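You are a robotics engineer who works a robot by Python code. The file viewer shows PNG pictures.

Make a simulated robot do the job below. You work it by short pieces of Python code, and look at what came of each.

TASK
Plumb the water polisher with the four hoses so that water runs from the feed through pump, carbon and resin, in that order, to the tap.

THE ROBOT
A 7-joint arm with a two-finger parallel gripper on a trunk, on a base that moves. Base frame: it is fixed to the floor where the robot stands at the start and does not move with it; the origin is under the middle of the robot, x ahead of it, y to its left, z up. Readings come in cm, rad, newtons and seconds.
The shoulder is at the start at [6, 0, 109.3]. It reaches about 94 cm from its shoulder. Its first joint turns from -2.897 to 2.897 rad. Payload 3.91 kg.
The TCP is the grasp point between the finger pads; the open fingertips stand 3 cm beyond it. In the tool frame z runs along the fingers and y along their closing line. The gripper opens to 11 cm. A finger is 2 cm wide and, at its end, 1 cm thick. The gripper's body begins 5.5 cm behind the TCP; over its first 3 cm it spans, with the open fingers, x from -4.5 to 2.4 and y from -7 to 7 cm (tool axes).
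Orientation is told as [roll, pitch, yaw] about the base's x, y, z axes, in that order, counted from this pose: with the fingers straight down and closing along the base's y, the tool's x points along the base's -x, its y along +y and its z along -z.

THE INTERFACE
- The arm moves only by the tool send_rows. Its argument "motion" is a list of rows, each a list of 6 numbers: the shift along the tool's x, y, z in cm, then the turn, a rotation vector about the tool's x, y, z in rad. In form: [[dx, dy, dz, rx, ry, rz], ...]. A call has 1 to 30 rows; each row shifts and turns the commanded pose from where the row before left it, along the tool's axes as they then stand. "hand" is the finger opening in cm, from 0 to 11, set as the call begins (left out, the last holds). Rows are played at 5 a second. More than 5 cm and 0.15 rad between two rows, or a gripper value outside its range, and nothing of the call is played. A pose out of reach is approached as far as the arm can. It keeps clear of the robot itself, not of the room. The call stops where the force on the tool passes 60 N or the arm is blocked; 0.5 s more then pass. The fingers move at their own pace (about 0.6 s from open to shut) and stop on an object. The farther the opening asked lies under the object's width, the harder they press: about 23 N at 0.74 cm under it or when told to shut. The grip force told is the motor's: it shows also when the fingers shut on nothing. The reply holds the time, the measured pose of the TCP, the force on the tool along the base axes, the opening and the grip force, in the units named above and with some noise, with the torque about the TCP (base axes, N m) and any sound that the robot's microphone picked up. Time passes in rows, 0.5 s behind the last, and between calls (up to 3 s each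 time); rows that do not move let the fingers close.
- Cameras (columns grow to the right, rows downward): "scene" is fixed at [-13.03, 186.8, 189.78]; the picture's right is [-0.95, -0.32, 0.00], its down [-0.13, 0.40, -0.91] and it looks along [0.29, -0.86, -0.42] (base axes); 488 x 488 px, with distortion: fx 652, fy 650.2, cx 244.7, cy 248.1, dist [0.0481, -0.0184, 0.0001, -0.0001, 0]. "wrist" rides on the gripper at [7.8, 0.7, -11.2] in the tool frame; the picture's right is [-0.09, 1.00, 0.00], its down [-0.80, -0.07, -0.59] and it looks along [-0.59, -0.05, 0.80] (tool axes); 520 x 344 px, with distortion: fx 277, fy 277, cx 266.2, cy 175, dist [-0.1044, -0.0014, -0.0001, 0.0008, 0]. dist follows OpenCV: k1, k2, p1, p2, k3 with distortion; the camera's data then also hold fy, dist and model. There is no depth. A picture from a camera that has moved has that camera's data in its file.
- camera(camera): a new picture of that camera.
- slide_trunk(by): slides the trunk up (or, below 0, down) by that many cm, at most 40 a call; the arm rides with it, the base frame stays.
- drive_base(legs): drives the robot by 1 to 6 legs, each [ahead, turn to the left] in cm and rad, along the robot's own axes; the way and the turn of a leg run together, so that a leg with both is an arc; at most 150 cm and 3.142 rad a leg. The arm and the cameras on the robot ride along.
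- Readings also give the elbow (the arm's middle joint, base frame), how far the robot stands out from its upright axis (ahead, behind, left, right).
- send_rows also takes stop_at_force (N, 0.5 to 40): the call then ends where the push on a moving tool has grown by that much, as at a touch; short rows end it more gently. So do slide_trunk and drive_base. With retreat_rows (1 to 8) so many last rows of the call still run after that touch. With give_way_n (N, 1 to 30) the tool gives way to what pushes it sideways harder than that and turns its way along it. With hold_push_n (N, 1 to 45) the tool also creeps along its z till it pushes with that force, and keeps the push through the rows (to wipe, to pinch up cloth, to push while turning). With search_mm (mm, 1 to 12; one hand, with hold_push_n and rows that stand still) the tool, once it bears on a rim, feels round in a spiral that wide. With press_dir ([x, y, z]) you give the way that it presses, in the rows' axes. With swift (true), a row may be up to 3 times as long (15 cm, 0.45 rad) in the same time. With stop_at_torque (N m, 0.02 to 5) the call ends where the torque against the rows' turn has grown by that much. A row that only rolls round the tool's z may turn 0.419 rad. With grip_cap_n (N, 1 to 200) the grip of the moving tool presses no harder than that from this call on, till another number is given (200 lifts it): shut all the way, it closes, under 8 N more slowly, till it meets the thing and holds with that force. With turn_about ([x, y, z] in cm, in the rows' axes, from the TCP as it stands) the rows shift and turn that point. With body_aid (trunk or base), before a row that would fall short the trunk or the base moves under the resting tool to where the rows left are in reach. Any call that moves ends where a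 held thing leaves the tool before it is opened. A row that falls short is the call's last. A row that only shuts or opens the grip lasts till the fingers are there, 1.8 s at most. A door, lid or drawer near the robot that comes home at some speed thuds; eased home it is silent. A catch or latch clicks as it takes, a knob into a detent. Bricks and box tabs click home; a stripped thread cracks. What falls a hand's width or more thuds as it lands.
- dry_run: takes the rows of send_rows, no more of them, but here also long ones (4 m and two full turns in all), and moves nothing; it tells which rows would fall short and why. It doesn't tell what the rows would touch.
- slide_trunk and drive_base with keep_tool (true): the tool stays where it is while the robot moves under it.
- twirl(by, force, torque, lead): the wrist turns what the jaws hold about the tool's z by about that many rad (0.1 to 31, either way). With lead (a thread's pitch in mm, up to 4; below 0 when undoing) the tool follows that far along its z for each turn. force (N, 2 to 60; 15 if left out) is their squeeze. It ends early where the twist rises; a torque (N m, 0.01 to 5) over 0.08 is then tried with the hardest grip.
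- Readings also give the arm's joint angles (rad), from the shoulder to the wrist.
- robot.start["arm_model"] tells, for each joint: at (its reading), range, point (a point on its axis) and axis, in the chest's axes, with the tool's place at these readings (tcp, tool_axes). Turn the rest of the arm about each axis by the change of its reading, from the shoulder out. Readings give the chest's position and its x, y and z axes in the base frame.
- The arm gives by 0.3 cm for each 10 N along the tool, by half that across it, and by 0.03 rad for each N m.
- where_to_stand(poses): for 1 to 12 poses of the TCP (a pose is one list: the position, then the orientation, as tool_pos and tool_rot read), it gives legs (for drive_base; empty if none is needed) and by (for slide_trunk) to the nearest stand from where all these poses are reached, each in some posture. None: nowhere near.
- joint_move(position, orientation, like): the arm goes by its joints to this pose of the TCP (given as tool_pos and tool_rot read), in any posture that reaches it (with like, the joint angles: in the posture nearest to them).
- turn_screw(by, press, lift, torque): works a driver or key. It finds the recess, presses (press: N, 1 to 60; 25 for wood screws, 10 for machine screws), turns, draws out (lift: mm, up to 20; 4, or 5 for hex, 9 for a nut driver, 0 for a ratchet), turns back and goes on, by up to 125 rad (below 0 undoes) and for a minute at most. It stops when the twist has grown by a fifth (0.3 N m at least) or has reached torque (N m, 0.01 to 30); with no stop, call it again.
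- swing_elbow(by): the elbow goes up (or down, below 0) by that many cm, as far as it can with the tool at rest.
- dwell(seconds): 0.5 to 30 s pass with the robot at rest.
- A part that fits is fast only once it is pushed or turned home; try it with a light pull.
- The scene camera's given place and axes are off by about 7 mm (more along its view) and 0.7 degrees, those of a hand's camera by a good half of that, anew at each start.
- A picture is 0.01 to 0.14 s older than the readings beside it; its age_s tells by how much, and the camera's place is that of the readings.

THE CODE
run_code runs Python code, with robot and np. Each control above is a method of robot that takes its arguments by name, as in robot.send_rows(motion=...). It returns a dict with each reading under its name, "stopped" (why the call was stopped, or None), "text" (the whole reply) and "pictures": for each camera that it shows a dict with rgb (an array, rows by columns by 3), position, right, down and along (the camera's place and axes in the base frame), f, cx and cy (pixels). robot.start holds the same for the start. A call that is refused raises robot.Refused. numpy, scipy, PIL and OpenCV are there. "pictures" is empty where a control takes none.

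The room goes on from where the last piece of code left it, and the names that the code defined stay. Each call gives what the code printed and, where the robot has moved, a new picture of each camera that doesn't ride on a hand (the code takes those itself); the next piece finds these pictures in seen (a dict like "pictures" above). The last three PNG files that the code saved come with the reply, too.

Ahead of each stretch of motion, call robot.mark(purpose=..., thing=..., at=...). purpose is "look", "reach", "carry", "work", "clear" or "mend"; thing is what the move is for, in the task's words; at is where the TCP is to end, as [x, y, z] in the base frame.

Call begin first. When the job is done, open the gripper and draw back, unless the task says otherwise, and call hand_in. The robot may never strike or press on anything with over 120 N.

Request:
begin()

```text
The code runs in /workdir/runs/start0.
time: 0.0
tool_pos: [23.28, -25.69, 120.82]
tool_rot: [0.002, -0.001, 0.0]
wrist_force: [-0.1, 0.8, 0.2]
moment: [0.01, -0.01, -0.02]
gripper_width: 11.02
grasp_force: 0.1
joint angles: [0.267, -0.248, -0.583, 2.049, -0.141, 1.304, -0.799]
elbow: [-0.56, -0.18, 147.22]
trunk travel left (down, up): [-53.8, 7.2]
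robot x, y, heading: [-0.22, -0.39, 0.002]
stands out: [28.7, 25.0, 25.8, 32.6]
chest position: [0.02, -0.15, 109.36]
chest axes: [[1.0, 0.0, 0.0], [0.0, 1.0, 0.0], [0.0, 0.0, 1.0]]
at 0 s; pictures: scene
```

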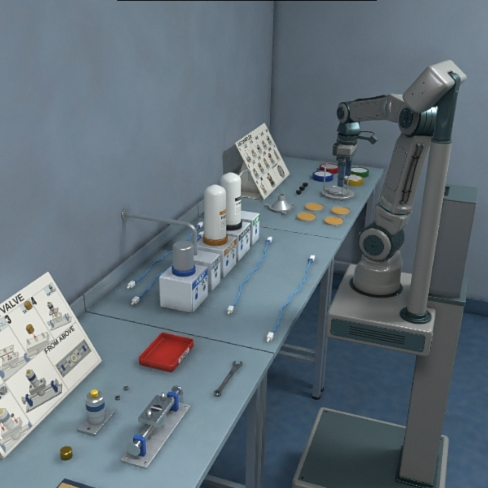

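```python
from PIL import Image
import cv2, json
print(robot.start.keys())
print(robot.start["arm_model"])
s=robot.camera(camera="scene"); w=robot.camera(camera="wrist")
print(s["text"]); print(w["text"])
S=s["pictures"]["scene"]; W=w["pictures"]["wrist"]
print({k:v for k,v in S.items() if k!='rgb'}); print({k:v for k,v in W.items() if k!='rgb'})
Image.fromarray(S["rgb"][150:370,100:340]).resize((1200,1100),Image.LANCZOS).save("s.png")
Image.fromarray(W["rgb"]).resize((1040,688),Image.LANCZOS).save("w.png")
```

```text
dict_keys(['stopped', 'text', 'time', 'tool_pos', 'tool_rot', 'wrist_force', 'moment', 'gripper_width', 'grasp_force', 'joint angles', 'elbow', 'trunk travel left (down, up)', 'robot x, y, heading', 'stands out', 'chest position', 'chest axes', 'pictures', 'arm_model'])
{'at': [0.26791, -0.24801, -0.58329, 2.04937, -0.14067, 1.30306, -0.79954], 'range': [[-2.86234, 2.86234], [-1.46608, 2.05949], [-2.56563, 2.56563], [0.03491, 2.56563], [-2.86234, 2.86234], [-2.00713, 2.00713], [-3.00197, 3.00197]], 'point': [[6.0, 0.0, -15.99], [6.0, 0.0, 0.01], [3.3, 0.74, 11.06], [-0.6, -0.35, 37.62], [7.24, -9.17, 38.26], [23.24, -25.63, 31.96], [23.24, -25.63, 24.96]], 'axis': [[0.0, 0.0, -1.0], [0.2647, 0.9643, 0.0], [-0.2367, 0.065, 0.9694], [0.7358, 0.6635, 0.1352], [0.6722, -0.6915, -0.2646], [0.7171, 0.697, 0.0], [0.0, 0.0001, -1.0]], 'slides': [False, False, False, False, False, False, False], 'tcp': [23.24, -25.63, 11.46], 'tool_axes': [[-1.0, 0.0, 0.0], [0.0, 1.0, 0.0001], [0.0, 0.0001, -1.0]]}
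taken
taken
{'position': array([-13.03, 186.8 , 189.78]), 'right': array([-0.9468, -0.3218,  0.    ]), 'down': array([-0.1344,  0.3954, -0.9086]), 'along': array([ 0.2924, -0.8603, -0.4176]), 'f': 652.0, 'cx': 244.7, 'cy': 248.1, 'fy': 650.2, 'dist': array([ 0.0481, -0.0184,  0.0001, -0.0001,  0.    ]), 'model': 'radial', 'age_s': 0.123}
{'position': array([ 15.43, -24.91, 131.95]), 'right': array([ 8.87e-02,  9.96e-01, -4.00e-04]), 'down': array([ 0.8009, -0.0711,  0.5947]), 'along': array([ 0.5923, -0.0531, -0.804 ]), 'f': 277.0, 'cx': 266.2, 'cy': 175.0, 'fy': 277.0, 'dist': array([-1.044e-01, -1.400e-03, -1.000e-04,  8.000e-04,  0.000e+00]), 'model': 'radial', 'age_s': 0.136}
at 0 s; pictures: s.png, w.png
```

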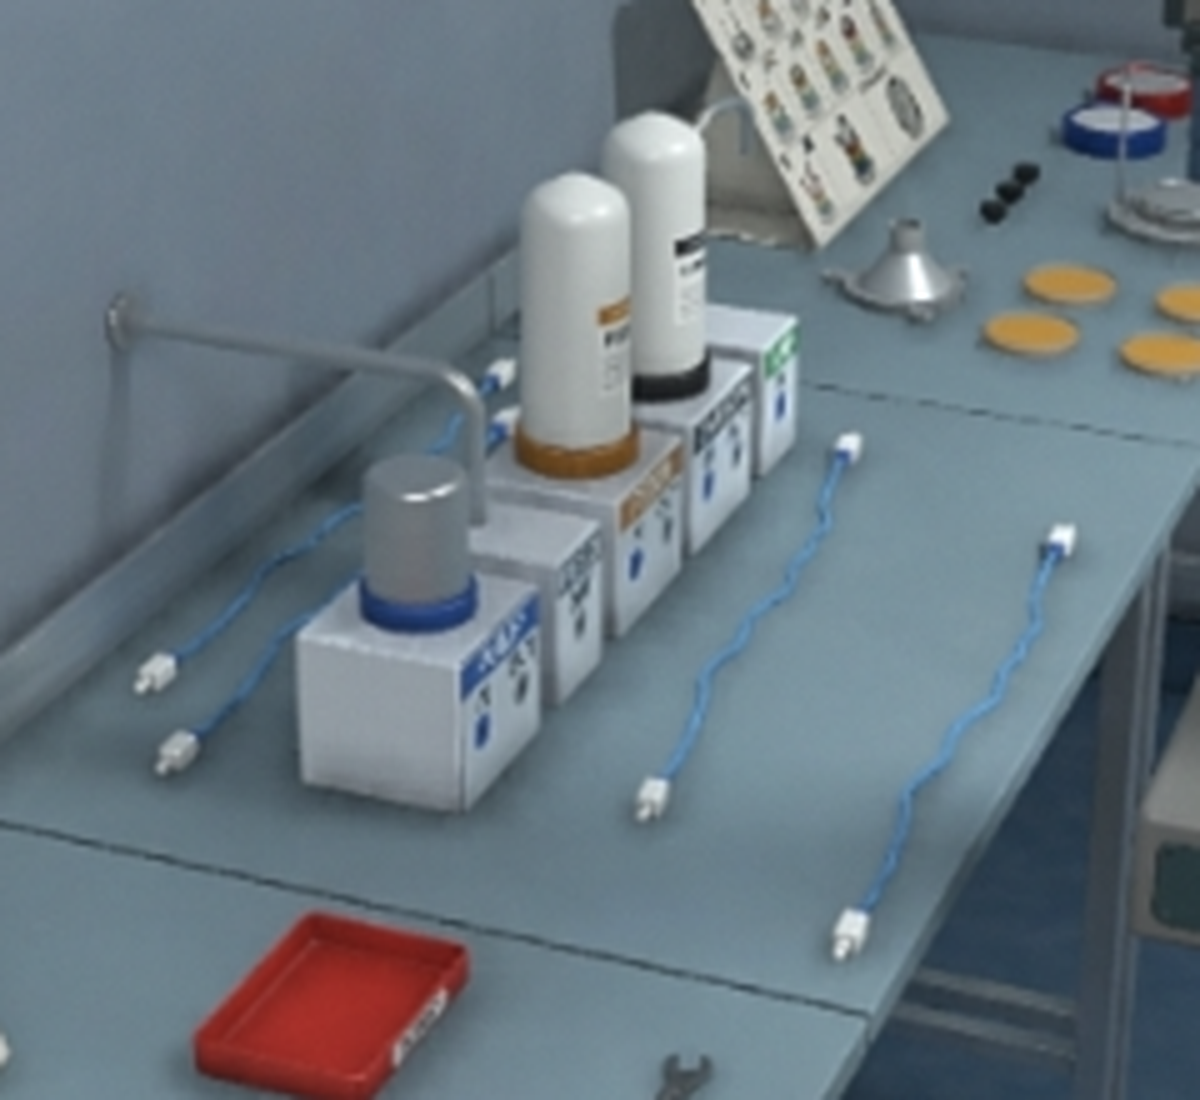

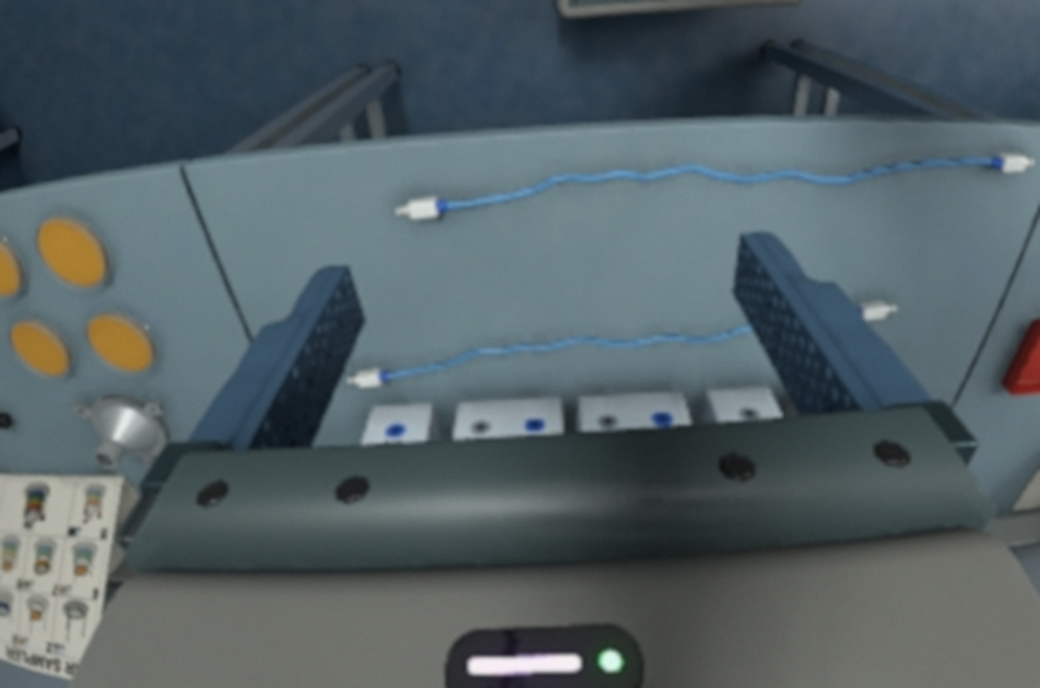

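```python
from scipy.spatial.transform import Rotation as Rot
def Kd(P): return np.array([[P['f'],0,P['cx']],[0,P.get('fy',P['f']),P['cy']],[0,0,1.]]), np.array(P['dist'],float)
def Rc(P): return np.array([P['right'],P['down'],P['along']],float)
def ray(P,u,v):
    K,d=Kd(P)
    p=cv2.undistortPointsIter(np.array([[[u,v]]],float),K,d,None,None,(cv2.TERM_CRITERIA_COUNT|cv2.TERM_CRITERIA_EPS,100,1e-9))[0,0]
    r=Rc(P).T@np.array([p[0],p[1],1.]); return np.array(P['position'],float), r/np.linalg.norm(r)
def proj(P,X):
    K,d=Kd(P); X=np.atleast_2d(np.array(X,float))
    Y=(X-P['position'])@Rc(P).T
    return cv2.projectPoints(Y,np.zeros(3),np.zeros(3),K,d)[0].reshape(-1,2)
def onplane(P,u,v,ax,val):
    o,r=ray(P,u,v); return o+r*(val-o[ax])/r[ax]
def tri(*obs):
    A=np.zeros((3,3));b=np.zeros(3);rs=[]
    for P,u,v in obs:
        o,r=ray(P,u,v); M=np.eye(3)-np.outer(r,r);A+=M;b+=M@o;rs.append((o,M))
    X=np.linalg.solve(A,b); return X,[round(float(np.linalg.norm(M@(X-o))),2) for o,M in rs]
def avg(cam,n=8):
    Ps=[robot.camera(camera=cam)["pictures"][cam] for i in range(n)]
    P=dict(Ps[-1]); P['rgb']=np.mean([p['rgb'].astype(float) for p in Ps],0).round().astype(np.uint8)
    for k in ['position','right','down','along']: P[k]=np.mean([p[k] for p in Ps],0)
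    return P
def crop(P,x0,y0,x1,y1,k,name,flip=False):
    im=Image.fromarray(P['rgb'][y0:y1,x0:x1]).resize(((x1-x0)*k,(y1-y0)*k),Image.BICUBIC)
    if flip: im=im.rotate(180)
    im.save(name)
np.set_printoptions(precision=2,suppress=True,linewidth=160)
S0=avg("scene");W0=avg("wrist")
sc=lambda x,y:(S0,100+x/5-.5,150+y/5-.5)
wc=lambda x,y:(W0,x/2-.5,y/2-.5)
for n,a,b in [("A-",(1061,540),(423,208)),("A+",(851,930),(1013,163)),("B-",(848,446),(367,378)),("B+",(653,797),(876,311)),
  ("tapin",(781,405),(395,430)),("carbout",(735,455),(481,427)),("carbin",(709,485),(535,425)),("resout",(667,530),(607,421)),("resin",(636,563),(662,419)),("feed",(580,628),(749,413))]:
    print(n,*tri(sc(*a),wc(*b)))
crop(S0,150,220,270,320,10,"s.png")
crop(W0,160,170,420,230,5,"w.png")
crop(S0,115,260,205,320,12,"s2.png")
```

```text
A- [ 35.38 -37.49  80.8 ] [0.44, 0.44]
A+ [34.34 21.99 81.07] [0.54, 0.54]
B- [ 56.01 -48.77  80.89] [0.56, 0.56]
B+ [51.37 10.93 81.16] [0.57, 0.57]
tapin [ 60.87 -45.64  85.13] [0.56, 0.56]
carbout [ 61.33 -35.28  84.98] [0.55, 0.55]
carbin [ 61.29 -28.84  85.2 ] [0.51, 0.51]
resout [ 61.65 -20.38  85.05] [0.58, 0.58]
resin [ 61.75 -13.94  85.25] [0.57, 0.57]
feed [62.11 -3.51 84.91] [0.56, 0.56]
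at 0 s; pictures: s.png, w.png, s2.png
```

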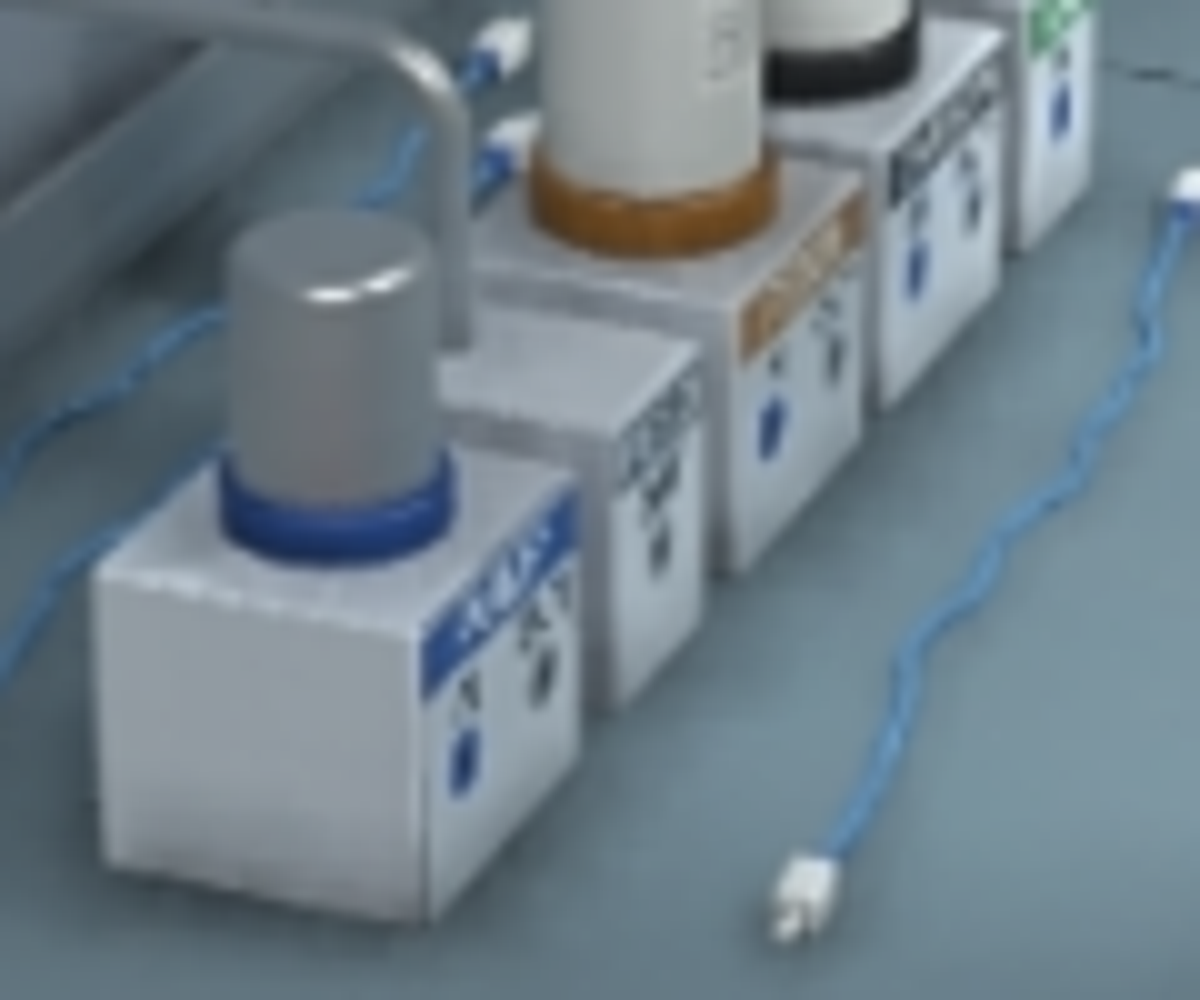

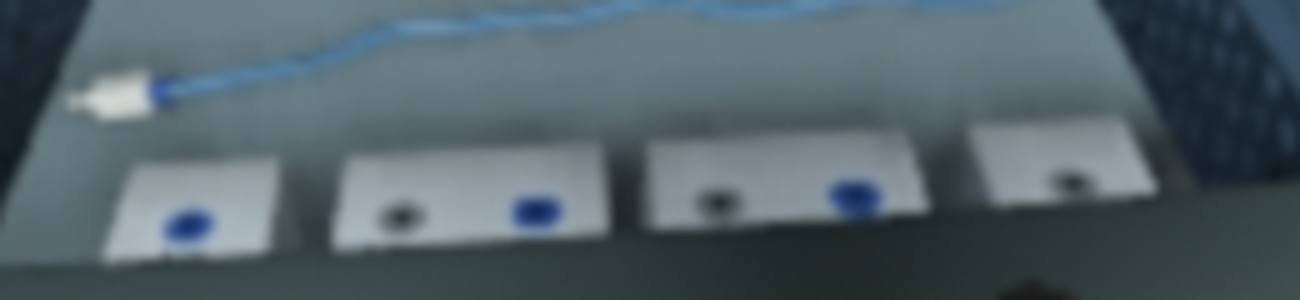

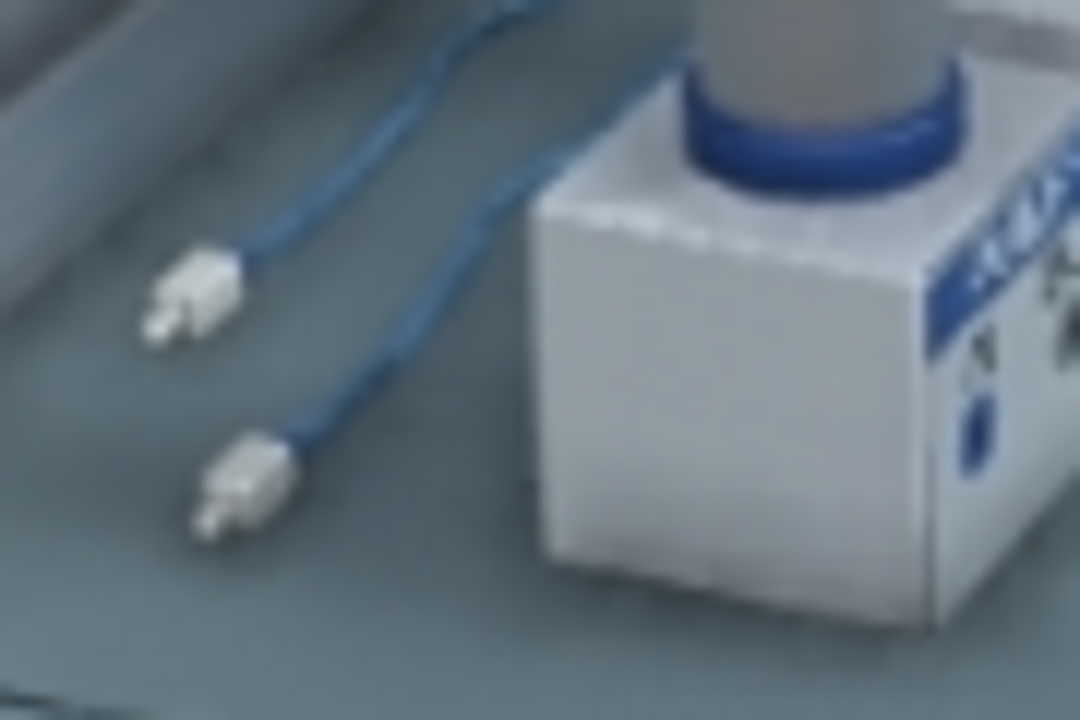

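```python
for n,a,z in [("C+",(177,750),81),("D+",(156,672),81),("C-",(508,420),81),("D-",(503,372),81),("pump fl bot",(465,810),80),("pump bl bot",(300,781),80),("pump fr bot",(541,733),80),
   ("tap fr bot",(796,436),80),("wall strip",(0,755),80),("wall strip",(300,495),80),("edge",(868,1020),80),("edge",(1200,455),80),("tray",(468,985),80),("tray",(315,935),80)]:
    print(n,onplane(*sc(*a),2,z))
for n,a,x in [("pump in",(483,730),62.5),("pump out",(521,688),62.3),("pump fl top",(463,665),62.6),("res top",(575,172),68),("carb top",(655,112),67.5),("pump top",(415,478),68.5),("pipe base",(478,522),70),("pipe bend",(470,385),70),("tap tip",(745,110),62)]:
    print(n,onplane(*sc(*a),0,x))
print(onplane(*sc(118,320),1,-3.5))
def ortho(P,z,x0,x1,y0,y1,k):
    xs=np.arange(x1,x0,-1/k); ys=np.arange(y1,y0,-1/k)
    X,Y=np.meshgrid(xs,ys,indexing='ij')
    pts=np.stack([X.ravel(),Y.ravel(),np.full(X.size,z)],1)
    uv=fproj(P,pts).reshape(X.shape+(2,)).astype(np.float32)
    return cv2.remap(P['rgb'],uv[...,0],uv[...,1],cv2.INTER_CUBIC)
def fproj(P,X):
    K,d=Kd(P); Y=(np.atleast_2d(X)-P['position'])@Rc(P).T
    x=Y[:,0]/Y[:,2];y=Y[:,1]/Y[:,2];r2=x*x+y*y;g=1+d[0]*r2+d[1]*r2*r2+d[4]*r2**3
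    xd=x*g+2*d[2]*x*y+d[3]*(r2+2*x*x); yd=y*g+d[2]*(r2+2*y*y)+2*d[3]*x*y
    uv=np.stack([K[0,0]*xd+K[0,2],K[1,1]*yd+K[1,2]],1); uv[(Y[:,2]<=0)|(r2>2.5)]=-100
    return uv
def plan(P,z,name,x0=20,x1=105,y0=-70,y1=45,k=10,step=10):
    im=ortho(P,z,x0,x1,y0,y1,k).copy()
    for x in range(int(np.ceil(x0/step)*step),int(x1)+1,step):
        r=int((x1-x)*k); cv2.line(im,(0,r),(12,r),(255,255,0),1); cv2.putText(im,str(x),(14,r+4),0,.45,(255,255,0),1)
        for y in range(int(np.ceil(y0/step)*step),int(y1)+1,step):
            c=int((y1-y)*k); cv2.circle(im,(c,r),1,(255,255,0),-1)
    for y in range(int(np.ceil(y0/step)*step),int(y1)+1,step):
        c=int((y1-y)*k); cv2.putText(im,str(y),(c-10,14),0,.45,(255,255,0),1)
    Image.fromarray(im).save(name)
plan(S0,80.5,"p.png"); plan(W0,80.5,"p2.png")
crop(S0,190,160,280,260,11,"s.png")
```

```text
C+ [85.   14.51 81.  ]
D+ [91.73  4.77 81.  ]
C- [ 85.21 -45.35  81.  ]
D- [ 89.62 -54.97  81.  ]
pump fl bot [63.98 14.14 80.  ]
pump bl bot [76.05 14.12 80.  ]
pump fr bot [63.12  2.67 80.  ]
tap fr bot [ 61.97 -52.11  80.  ]
wall strip [97.03 17.41 80.  ]
wall strip [ 96.17 -27.96  80.  ]
edge [31.58 29.27 80.  ]
edge [ 29.17 -59.11  80.  ]
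tray [55.6  33.45 80.  ]
tray [66.79 31.31 80.  ]
pump in [62.5  14.09 86.3 ]
pump out [62.3   7.96 86.36]
pump fl top [62.6  16.68 92.4 ]
res top [ 68.   -18.25 113.75]
carb top [ 67.5  -33.57 113.55]
pump top [ 68.5    9.95 101.85]
pipe base [70.   -3.47 92.46]
pipe bend [ 70.    -2.93 103.12]
tap tip [ 62.   -38.44 112.79]
[ 97.2   -3.5  104.21]
at 0 s; pictures: p.png, p2.png, s.png
```

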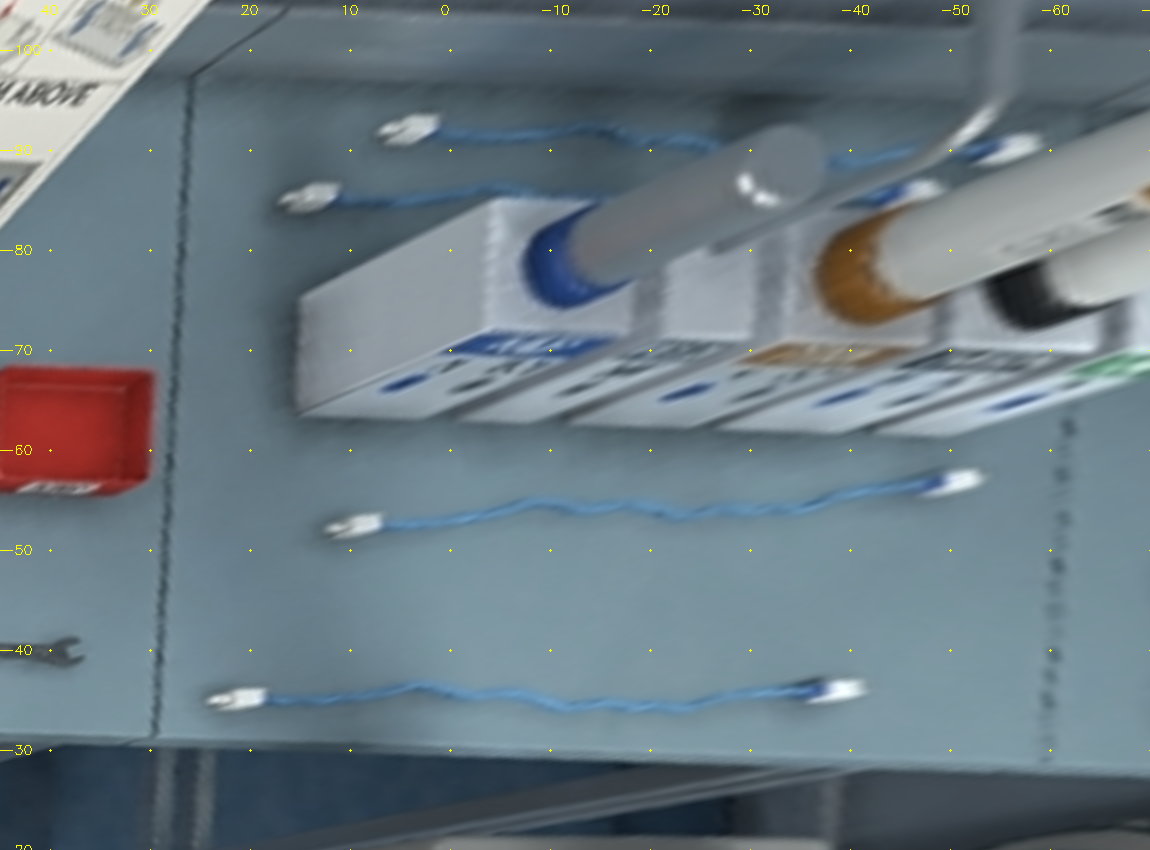

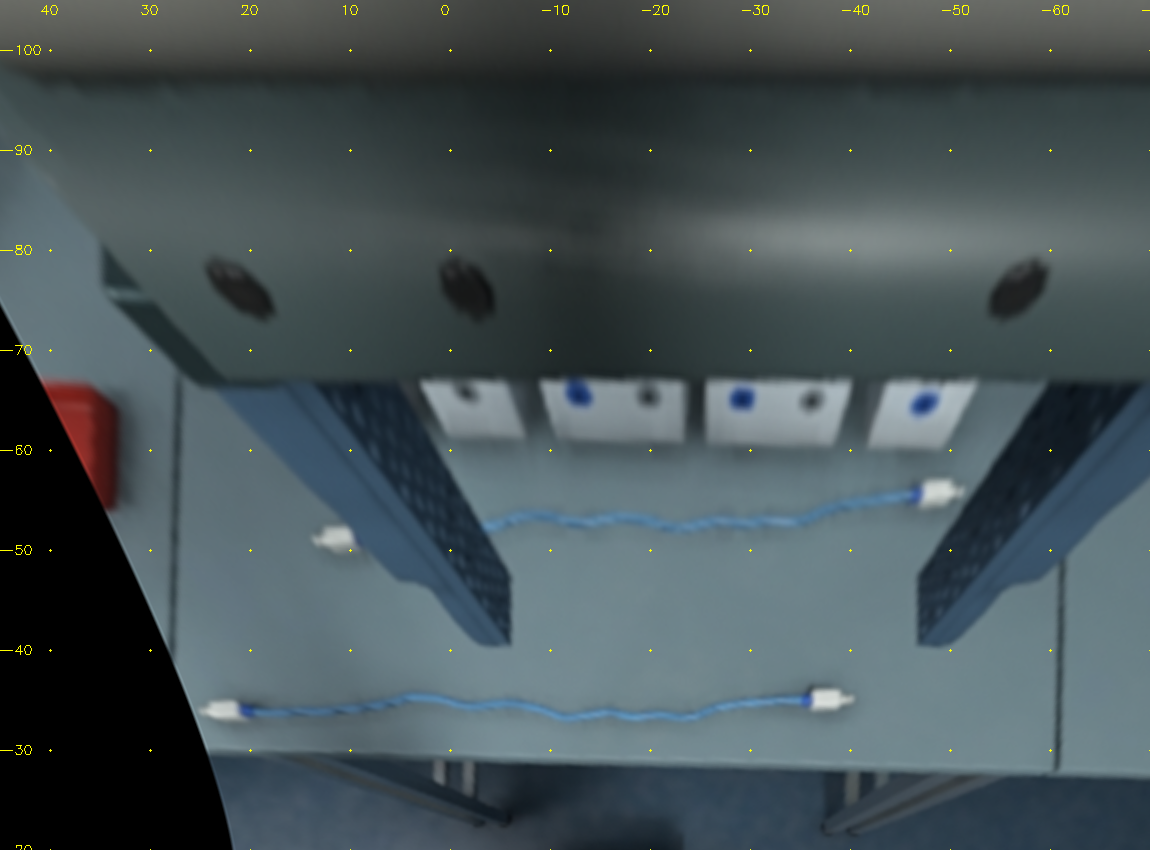

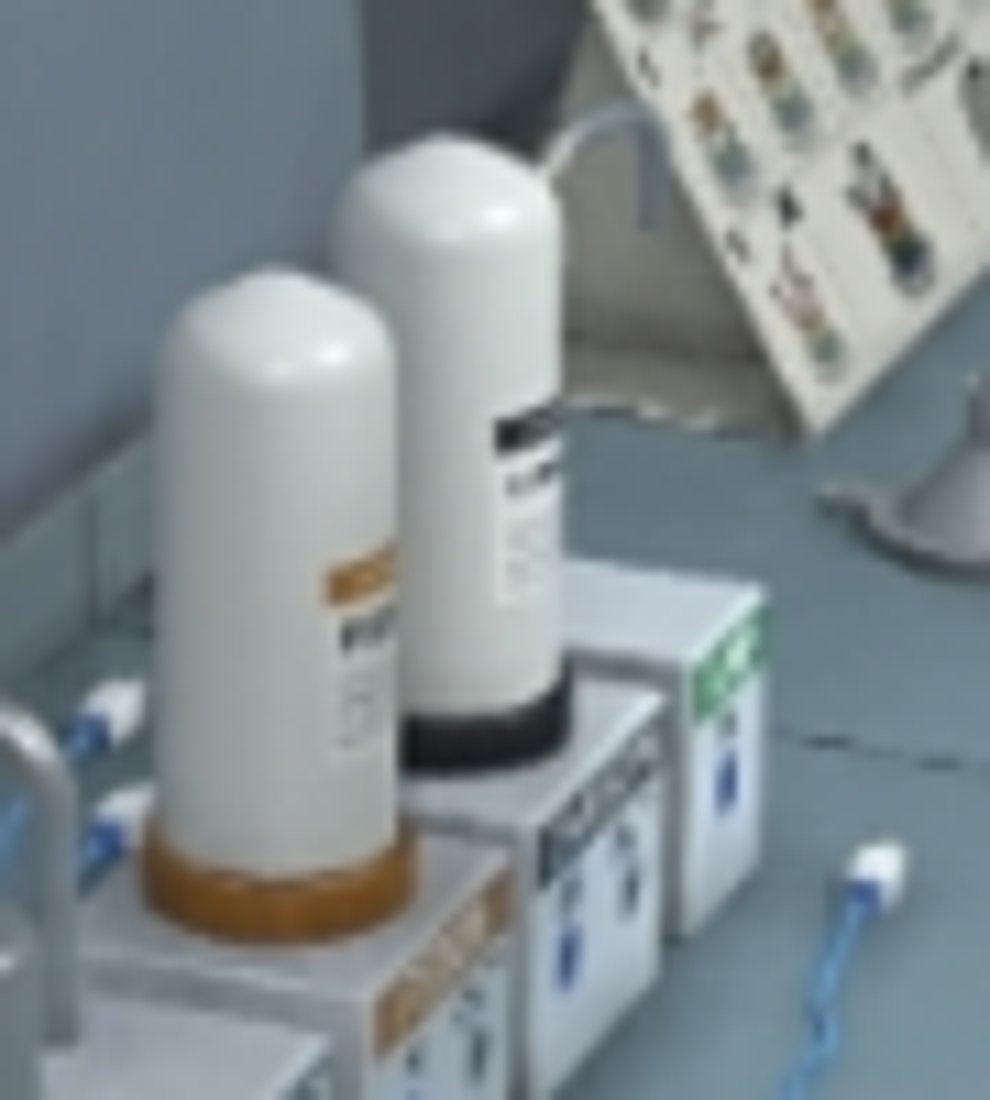

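```python
def overlay(P,pts,x0,y0,x1,y1,k,name,lines=(),flip=False):
    im=np.array(Image.fromarray(P['rgb'][y0:y1,x0:x1]).resize(((x1-x0)*k,(y1-y0)*k),Image.BICUBIC))
    f=lambda X:((fproj(P,np.array(X,float))+.5-[x0,y0])*k-.5)
    if len(pts):
        for u,v in f(pts): cv2.circle(im,(int(round(u)),int(round(v))),3,(255,0,0),1)
    for L in lines:
        cv2.polylines(im,[np.round(f(L)*16).astype(np.int32)],False,(255,255,0),1,cv2.LINE_AA,4)
    im=Image.fromarray(im)
    if flip: im=im.rotate(180)
    im.save(name)
am=robot.start['arm_model']; ch=np.array(robot.start['chest position'])
pts=[np.array(p)+ch for p in am['point']]+[np.array(am['tcp'])+ch, W0['position']]
overlay(S0,pts,310,60,470,220,7,"s.png")
overlay(S0,pts,270,220,488,488,4,"s2.png")
for n,a,z in [("base fl",(297,478),25),("base fr",(322,409),25),("base fl",(297,478),15),("base fr",(322,409),15)]:
    print(n,onplane(S0,*a,2,z))
for n,a in [("plat fl top",(329,315)),("plat fl bot",(329,336)),("plat rl top",(431,334))]:
    for y in (10,14,18): print(n,onplane(S0,*a,1,y))
for z in (84,86,88,90): print(onplane(S0,329,315,2,z),onplane(S0,350,265,2,z),onplane(S0,431,334,2,z))
```

```text
base fl [24.91 19.77 25.  ]
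base fr [ 24.82 -18.86  25.  ]
base fl [27.21  9.64 15.  ]
base fr [ 27.12 -31.34  15.  ]
plat fl top [19.06 10.   84.88]
plat fl top [18.34 14.   87.26]
plat fl top [17.61 18.   89.63]
plat fl bot [18.65 10.   77.21]
plat fl bot [17.94 14.   79.76]
plat fl bot [17.22 18.   82.3 ]
plat rl top [-11.97  10.    84.25]
plat rl top [-11.99  14.    86.64]
plat rl top [-12.02  18.    89.03]
[19.33  8.51 84.  ] [ 19.62 -29.45  84.  ] [-11.97   9.58  84.  ]
[18.72 11.88 86.  ] [ 19.01 -25.36  86.  ] [-11.99  12.93  86.  ]
[18.11 15.25 88.  ] [ 18.39 -21.28  88.  ] [-12.01  16.28  88.  ]
[17.5  18.62 90.  ] [ 17.77 -17.19  90.  ] [-12.03  19.63  90.  ]
at 0 s; pictures: s.png, s2.png
```

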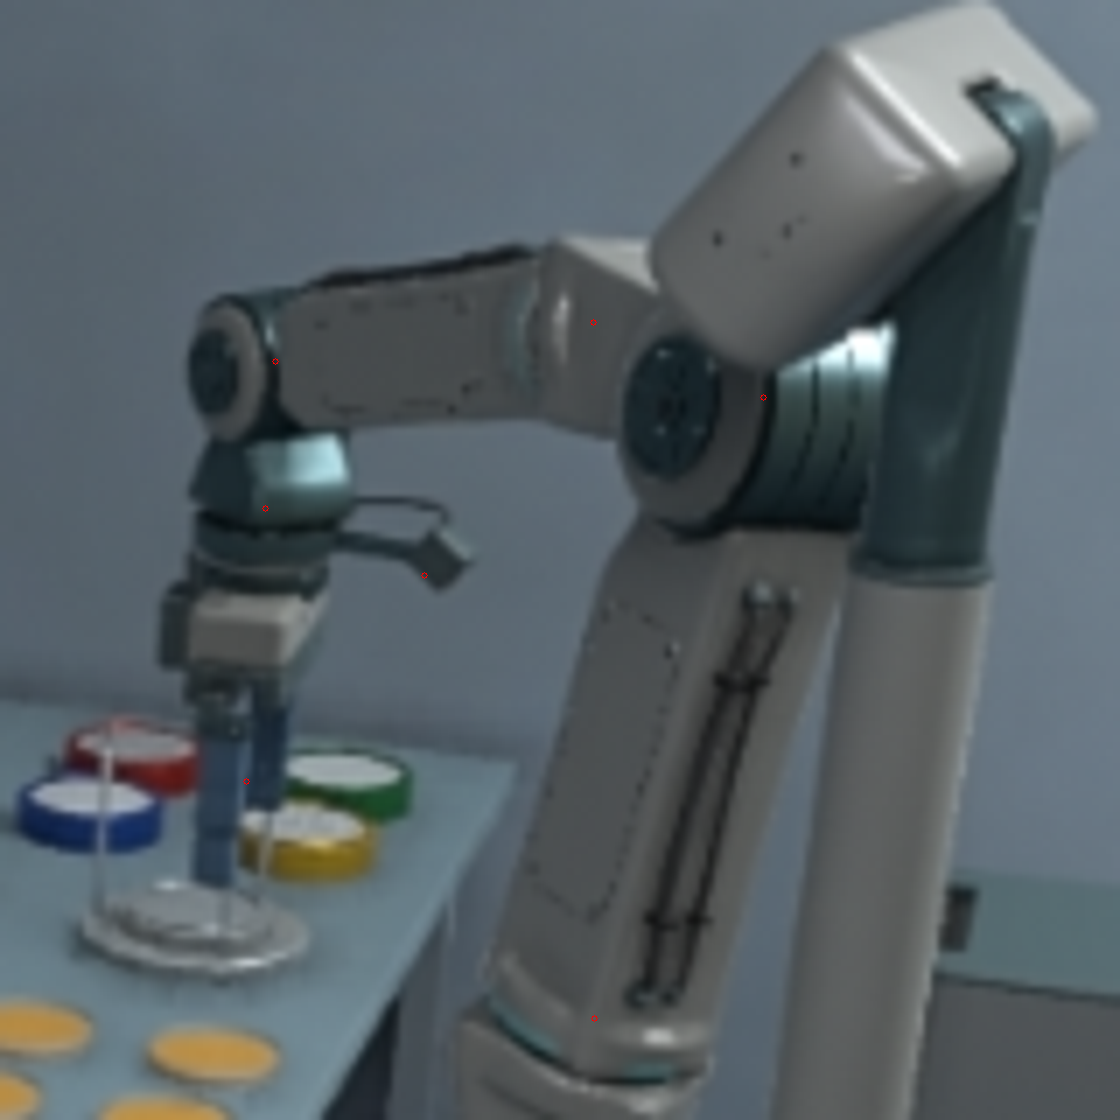

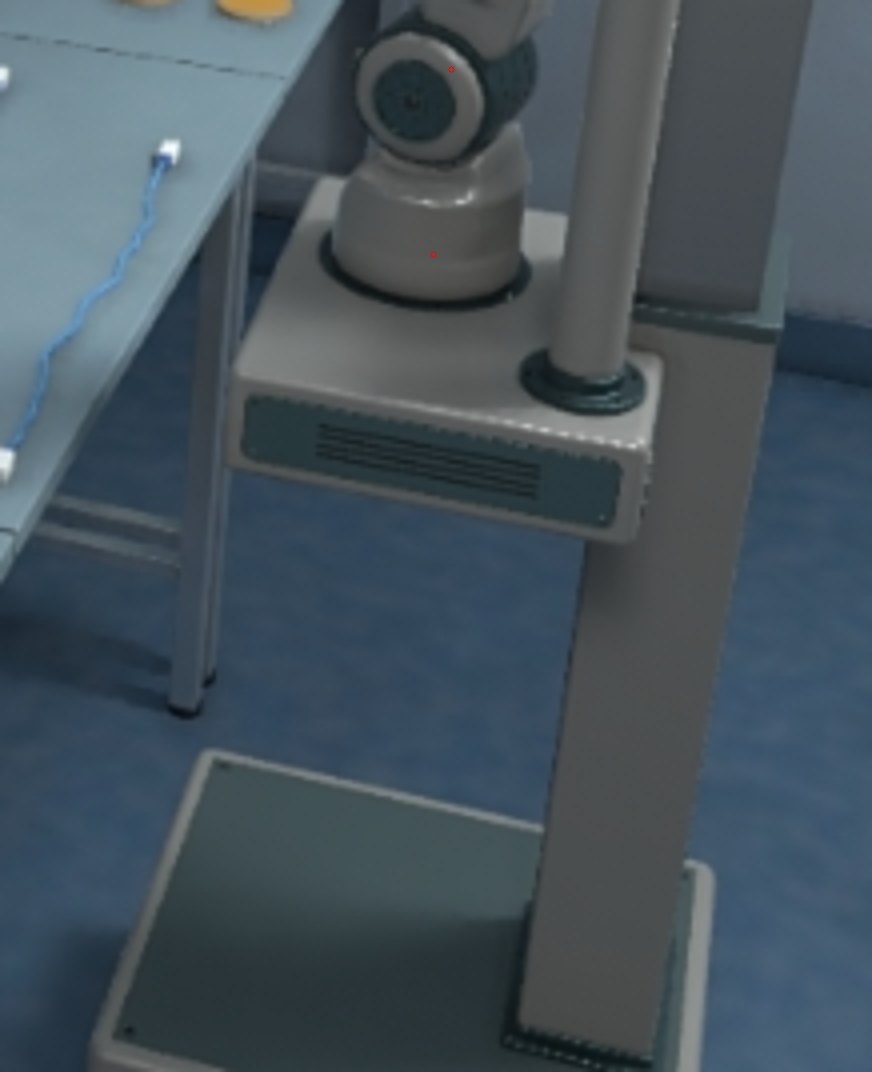

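```python
from scipy.interpolate import CubicSpline, PchipInterpolator
from scipy.spatial.transform import Slerp
R0=np.diag([-1.,1,-1]); D=np.deg2rad
def Rrpy(r): return Rot.from_euler('xyz',r).as_matrix()@R0
def rpy(R): return Rot.from_matrix(R@R0).as_euler('xyz')
def Rt(yaw,th=25,roll=0): return (Rot.from_euler('z',D(yaw))*Rot.from_euler('x',D(roll))*Rot.from_euler('y',-D(th))).as_matrix()@R0
CAMP=np.array([7.8,.7,-11.2])
last=robot.start
cur=dict(p=np.array(last['tool_pos'],float),R=Rrpy(last['tool_rot']))
def upd(r,show=True):
    global last
    last=r; cur['p']=np.array(r['tool_pos'],float); cur['R']=Rrpy(r['tool_rot'])
    if show: print(r['text'])
    return r
def path(wps,v=4.0,w=.12,ease=True,p0=None,Ra=None):
    """wps: list of (pos,R); smooth path through them -> list of poses, one per row"""
    ps=[cur['p'] if p0 is None else p0]+[np.array(a,float) for a,b in wps]; Rs=[cur['R'] if Ra is None else Ra]+[b for a,b in wps]
    q=Rot.from_matrix(np.array(Rs)).as_quat()
    for i in range(1,len(q)):
        if q[i]@q[i-1]<0:q[i]*=-1
    L=[0]
    for i in range(1,len(ps)):
        L.append(L[-1]+max(np.linalg.norm(ps[i]-ps[i-1])/v,Rot.from_matrix(Rs[i-1].T@Rs[i]).magnitude()/w,1e-3))
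    fp=PchipInterpolator(L,np.array(ps)); fq=PchipInterpolator(L,q)
    s=np.linspace(0,L[-1],600); P=fp(s); Q=Rot.from_quat(fq(s))
    c=np.r_[0,np.cumsum(np.maximum(np.linalg.norm(np.diff(P,axis=0),axis=1)/v,(Q[:-1].inv()*Q[1:]).magnitude()/w)+1e-9)]
    T=c[-1]
    if ease:
        n=max(2,int(np.ceil(T+1.6))); sp=np.minimum(1,np.minimum(np.arange(1,n+1)/2.2,np.arange(n,0,-1)/2.8))
        while sp.sum()<T: n+=1; sp=np.minimum(1,np.minimum(np.arange(1,n+1)/2.2,np.arange(n,0,-1)/2.8))
    else: n=max(1,int(np.ceil(T-1e-6))); sp=np.ones(n)
    si=np.interp(np.cumsum(sp)/sp.sum()*T,c,s)
    return [(fp(x),Rot.from_quat(fq(x)).as_matrix()) for x in si]
def rows(poses,p=None,R=None):
    p=cur['p'] if p is None else p; R=cur['R'] if R is None else R; out=[]
    for a,b in poses:
        out.append([float(x) for x in np.r_[R.T@(a-p),Rot.from_matrix(R.T@b).as_rotvec()]]); p,R=a,b
    return out
def go(wps,v=4.0,w=.12,ease=True,dry=False,show=True,still=0,**kw):
    ps=path(wps,v,w,ease); m=rows(ps)+[[0.]*6]*still
    if dry:
        for i in range(0,1): print(len(m),robot.dry_run(motion=m[:30])['text'])
        return ps
    for i in range(0,len(m),30):
        r=robot.send_rows(motion=m[i:i+30],**kw); upd(r,False)
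        if r['stopped']: break
    if show: brief(r)
    print('  aim',ps[-1][0],'err',cur['p']-ps[-1][0],'rot err',Rot.from_matrix(cur['R']@ps[-1][1].T).as_rotvec()*57.3)
    return r
def brief(r):
    print({k:r[k] for k in r if k not in('text','pictures','chest axes','stands out','arm_model')})
    t=[l for l in r['text'].split('\n') if not any(l.startswith(k) for k in r)]
    if t: print('  TEXT:',t)
# kinematics
AP=np.array(am['point']);AA=np.array(am['axis']);AA/=np.linalg.norm(AA,axis=1)[:,None];AQ=np.array(am['at']);AR=np.array(am['range'])
def fk(q,chest=np.zeros(3),head=0):
    R=Rot.from_euler('z',head).as_matrix();t=np.array(chest,float);pts=[];axs=[]
    for i in range(7):
        pts.append(R@AP[i]+t);axs.append(R@AA[i])
        Ri=Rot.from_rotvec(AA[i]*(q[i]-AQ[i])).as_matrix(); t=t+R@(AP[i]-Ri@AP[i]); R=R@Ri
    return R@np.array(am['tcp'])+t,R@np.array(am['tool_axes']).T,np.array(pts),np.array(axs)
print('legs',[onplane(*wc(*a),2,0) for a in [(770,48),(797,45),(365,68),(392,68)]])
print('base corners',[onplane(*wc(*a),2,22) for a in [(562,18),(797,2)]])
Wt=dict(W0); Rs0=cur['R']
Wt['position']=Rs0.T@(W0['position']-cur['p'])
for k in['right','down','along']:Wt[k]=Rs0.T@W0[k]
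print({k:np.round(Wt[k],4).tolist() for k in['position','right','down','along']})
for n,a,ax,val in [('tipL',(348,266),2,3),('tipL far',(364,320),2,3),('tipR',(742,234),2,3),('tipR far',(735,290),2,3),('bodyL',(180,452),2,-5.5),('bodyR',(925,408),2,-5.5),('bodyL2',(128,570),0,2.4),('bodyR2',(992,528),0,2.4)]:
    print(n,onplane(Wt,a[0]/2-.5,a[1]/2-.5,ax,val))
look=([36,-14,122],Rt(12,27))
go([look],dry=True)
go([look,([49,5,100],Rt(80)),([51.1,9.5,89],Rt(92))],dry=True);
```

```text
legs [array([34.78, 25.43,  0.  ]), array([34.33, 31.53,  0.  ]), array([ 31.65, -63.91,   0.  ]), array([ 32.39, -57.88,   0.  ])]
base corners [array([ 24.3 , -20.73,  22.  ]), array([23.79, 21.23, 22.  ])]
{'position': [7.8389, 0.8023, -11.1363], 'right': [-0.0887, 0.996, 0.0025], 'down': [-0.8015, -0.0699, -0.594], 'along': [-0.5915, -0.0547, 0.8045]}
tipL [ 0.95 -5.23  3.  ]
tipL far [-0.92 -5.25  3.  ]
tipR [0.98 5.99 3.  ]
tipR far [-0.83  6.01  3.  ]
bodyL [ 2.22 -5.25 -5.5 ]
bodyR [ 2.17  6.02 -5.5 ]
bodyL2 [ 2.4  -4.75 -7.73]
bodyR2 [ 2.4   5.55 -7.76]
6 every row is in reach
20 every row is in reach
at 0 s; pictures: scene
```

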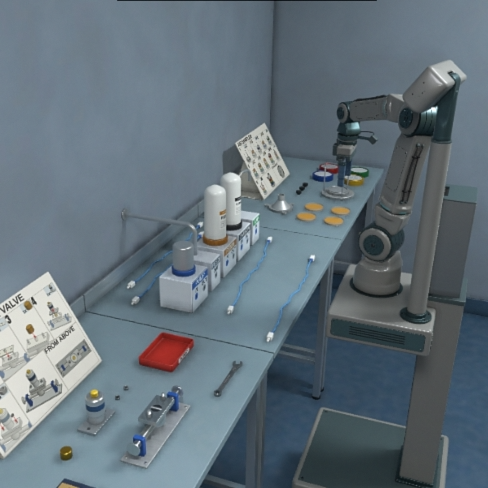

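```python
views={}
def snap(name,n=6,k=2,save=True):
    P=avg("wrist",n); P['tp']=cur['p'].copy(); P['tR']=cur['R'].copy(); views[name]=P
    if save: Image.fromarray(P['rgb']).resize((520*k,344*k),Image.BICUBIC).save("w.png")
    return P
W0['tp']=cur['p'].copy();W0['tR']=cur['R'].copy();views['w0']=W0
robot.mark(purpose="reach",thing="left plug of the first hose",at=[51.1,10.2,83.5])
go([([36,-12,121],Rt(8,27))],hand=4.5)
P=snap('w1',k=3)
r=robot.camera(camera="wrist"); print(r.keys()); 
for i in range(4):
    Q=robot.camera(camera="wrist")['pictures']['wrist']; print(Q['position'],np.round(Q['along'],4).tolist())
```

```text
{'stopped': None, 'time': 2.0, 'tool_pos': [35.99, -11.87, 121.03], 'tool_rot': [-0.006, -0.469, 0.141], 'wrist_force': [-0.4, 0.1, -0.5], 'moment': [0.04, 0.04, 0.01], 'gripper_width': 4.45, 'grasp_force': 0.0, 'joint angles': [0.082, -0.394, -0.346, 2.239, 0.147, 0.876, -0.642], 'elbow': [-5.26, -0.29, 145.69], "joints allow a turn about the tool's z of": [4.712, -3.665], 'trunk travel left (down, up)': [-53.8, 7.2], 'robot x, y, heading': [-0.22, -0.39, 0.002], 'chest position': [0.02, -0.15, 109.36]}
  aim [ 36. -12. 121.] err [-0.01  0.13  0.03] rot err [-0.32  0.08 -0.08]
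dict_keys(['stopped', 'text', 'taken', 'pictures'])
[ 23.98 -12.94 127.29] [0.8907, 0.0689, -0.4493]
[ 23.98 -12.94 127.29] [0.8907, 0.0689, -0.4493]
[ 23.98 -12.94 127.29] [0.8907, 0.0689, -0.4493]
[ 23.98 -12.94 127.29] [0.8907, 0.0689, -0.4493]
at 2 s; pictures: scene, w.png
```

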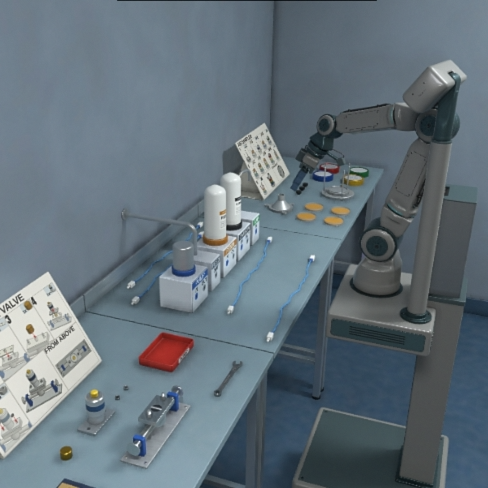

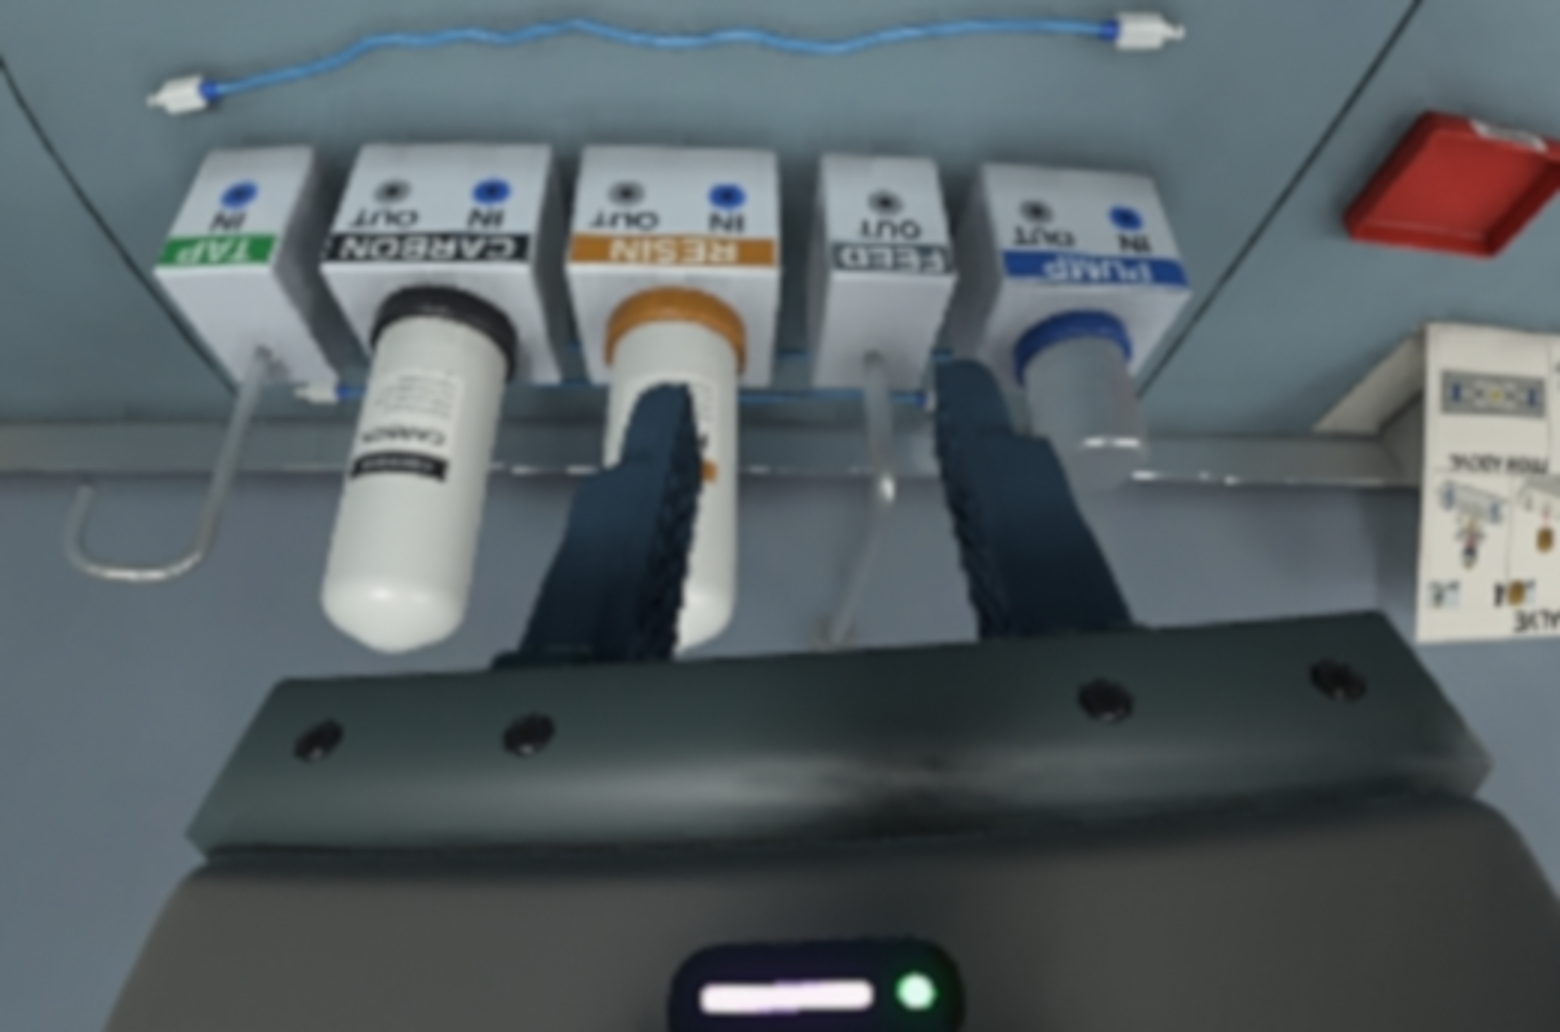

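```python
W1=views['w1']; w1=lambda x,y:(W1,(x+.5)/3-.5,(y+.5)/3-.5)
def blob(P,u,v,r=6,ch=None):
    """centre of a dark blob on a light face"""
    g=P['rgb'].astype(float)[...,0] if ch is None else P['rgb'].astype(float)[...,ch]
    for it in range(6):
        yy,xx=np.mgrid[int(v)-r-2:int(v)+r+4,int(u)-r-2:int(u)+r+4]; G=g[yy,xx]; d=np.hypot(xx-u,yy-v)
        bg=np.percentile(G[(d>r-1)&(d<r+1.5)],60); wgt=np.clip(bg-G-.25*(bg-G[d<r].min()),0,None)*(d<r)
        u,v=(wgt*xx).sum()/wgt.sum(),(wgt*yy).sum()/wgt.sum()
    return u,v
names=['tap_in','carb_out','carb_in','res_out','res_in','feed_out','pump_out','pump_in']
obs={}
for n,a in zip(names,[(239,194),(392,191),(491,191),(627,193),(727,196),(884,202),(1036,212),(1126,218)]):
    obs.setdefault(n,{})['w1']=blob(W1,*w1(*a)[1:],r=6)
for n,a in zip(names,[(395,430),(481,427),(535,425),(607,421),(662,419),(749,413)]):
    obs[n]['w0']=blob(W0,*wc(*a)[1:],r=5)
for n,a in zip(names,[(1061,110),(972,207),(916,268),(835,360),(770,428),(659,552),(541,680),(465,762)]):
    obs[n]['S']=(150+(a[0]+.5)/10-.5,220+(a[1]+.5)/10-.5)
views['S']=S0
for n in names:
    print(n,*tri(*[(views[k],*v) for k,v in obs[n].items()]), onplane(W1,*obs[n]['w1'],2,85))
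sc3=lambda x,y:(S0,190+(x+.5)/11-.5,160+(y+.5)/11-.5)
for n,a,b in [('spout top',w1(135,575),sc3(610,115)),('spout end',w1(85,487),sc3(650,230)),('carb top',w1(392,652),sc3(445,137)),('pipe wall',w1(830,635),sc(118,320)),('pipe base',w1(873,357),sc(478,522)),('pipe bend',w1(886,490),sc(460,380)),
   ('D-',w1(318,393),sc(503,372)),('B+',w1(1141,31),sc(653,797)),('B-',w1(181,94),sc(848,446)),('pump top fl',w1(1188,288),sc(463,665)),('pump bot fl',w1(1150,175),sc(465,810)),('tap top fr',w1(156,267),sc(797,318))]:
    print(n,*tri(a,b))
for n,a,z in [('D-',(318,393),80.9),('D+ collar',(925,399),80.9),('C mid',(793,355),80.4),('D mid',(793,398),80.4),('upstand foot',(793,424),80),('upstand foot',(20,425),80),('upstand foot',(1250,436),80),('B+',(1141,31),80.9),('B+ tip',(1184,32),80.9),('B+ front',(1163,32),80.9),('B+ back',(1117,31),80.9),('B+ collar',(1100,30),80.9)]:
    print(n,onplane(*w1(*a),2,z))
for x in(95,96,97):print(onplane(*w1(793,470),0,x),onplane(*w1(793,478),0,x+1))
crop(W1,330,0,420,30,14,"a.png"); crop(W1,230,100,330,220,9,"b.png")
```

```text
tap_in [ 60.75 -45.53  85.06] [0.34, 0.35, 0.7] [ 60.35 -45.37  85.  ]
carb_out [ 61.09 -35.28  85.  ] [0.38, 0.35, 0.72] [ 60.58 -35.16  85.  ]
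carb_in [ 61.19 -28.88  85.09] [0.39, 0.35, 0.74] [ 60.75 -28.82  85.  ]
res_out [ 61.72 -20.26  85.41] [0.87, 0.63, 0.25] [ 60.92 -20.27  85.  ]
res_in [ 61.72 -13.89  85.16] [0.56, 0.1, 0.63] [ 61.11 -13.93  85.  ]
feed_out [62.47 -3.83 85.13] [0.94, 0.71, 0.23] [61.37 -3.7  85.  ]
pump_out [62.42  6.65 85.01] [0.61, 0.61] [61.61  6.51 85.  ]
pump_in [62.52 13.01 85.12] [0.64, 0.64] [61.77 12.87 85.  ]
spout top [ 66.64 -48.16 109.35] [0.57, 0.57]
spout end [ 67.01 -54.   103.19] [0.46, 0.46]
carb top [ 67.07 -31.99 113.55] [0.47, 0.47]
pipe wall [ 97.86  -5.01 102.53] [0.99, 0.99]
pipe base [69.85 -3.94 91.71] [0.61, 0.61]
pipe bend [ 70.74  -3.83 102.14] [0.91, 0.91]
D- [ 88.66 -53.43  81.07] [0.68, 0.68]
B+ [51.41 10.68 81.04] [0.6, 0.6]
B- [ 55.94 -48.61  81.03] [0.55, 0.55]
pump top fl [62.51 15.82 91.39] [0.7, 0.7]
pump bot fl [62.55 15.99 80.68] [0.78, 0.78]
tap top fr [ 60.68 -49.    91.5 ] [0.55, 0.55]
D- [ 87.76 -52.97  80.9 ]
D+ collar [88.84  4.68 80.9 ]
C mid [82.99 -8.38 80.4 ]
D mid [89.56 -8.03 80.4 ]
upstand foot [94.64 -7.75 80.  ]
upstand foot [ 93.1  -90.62  80.  ]
upstand foot [95.97 43.14 80.  ]
B+ [50.8  10.59 80.9 ]
B+ tip [50.56 13.27 80.9 ]
B+ front [50.71 11.97 80.9 ]
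B+ back [50.95  9.12 80.9 ]
B+ collar [50.99  8.07 80.9 ]
[95.   -7.89 85.23] [96.   -7.85 85.57]
[96.   -7.82 84.64] [97.   -7.77 84.99]
[97.   -7.75 84.05] [98.   -7.7  84.41]
at 2 s; pictures: a.png, b.png
```

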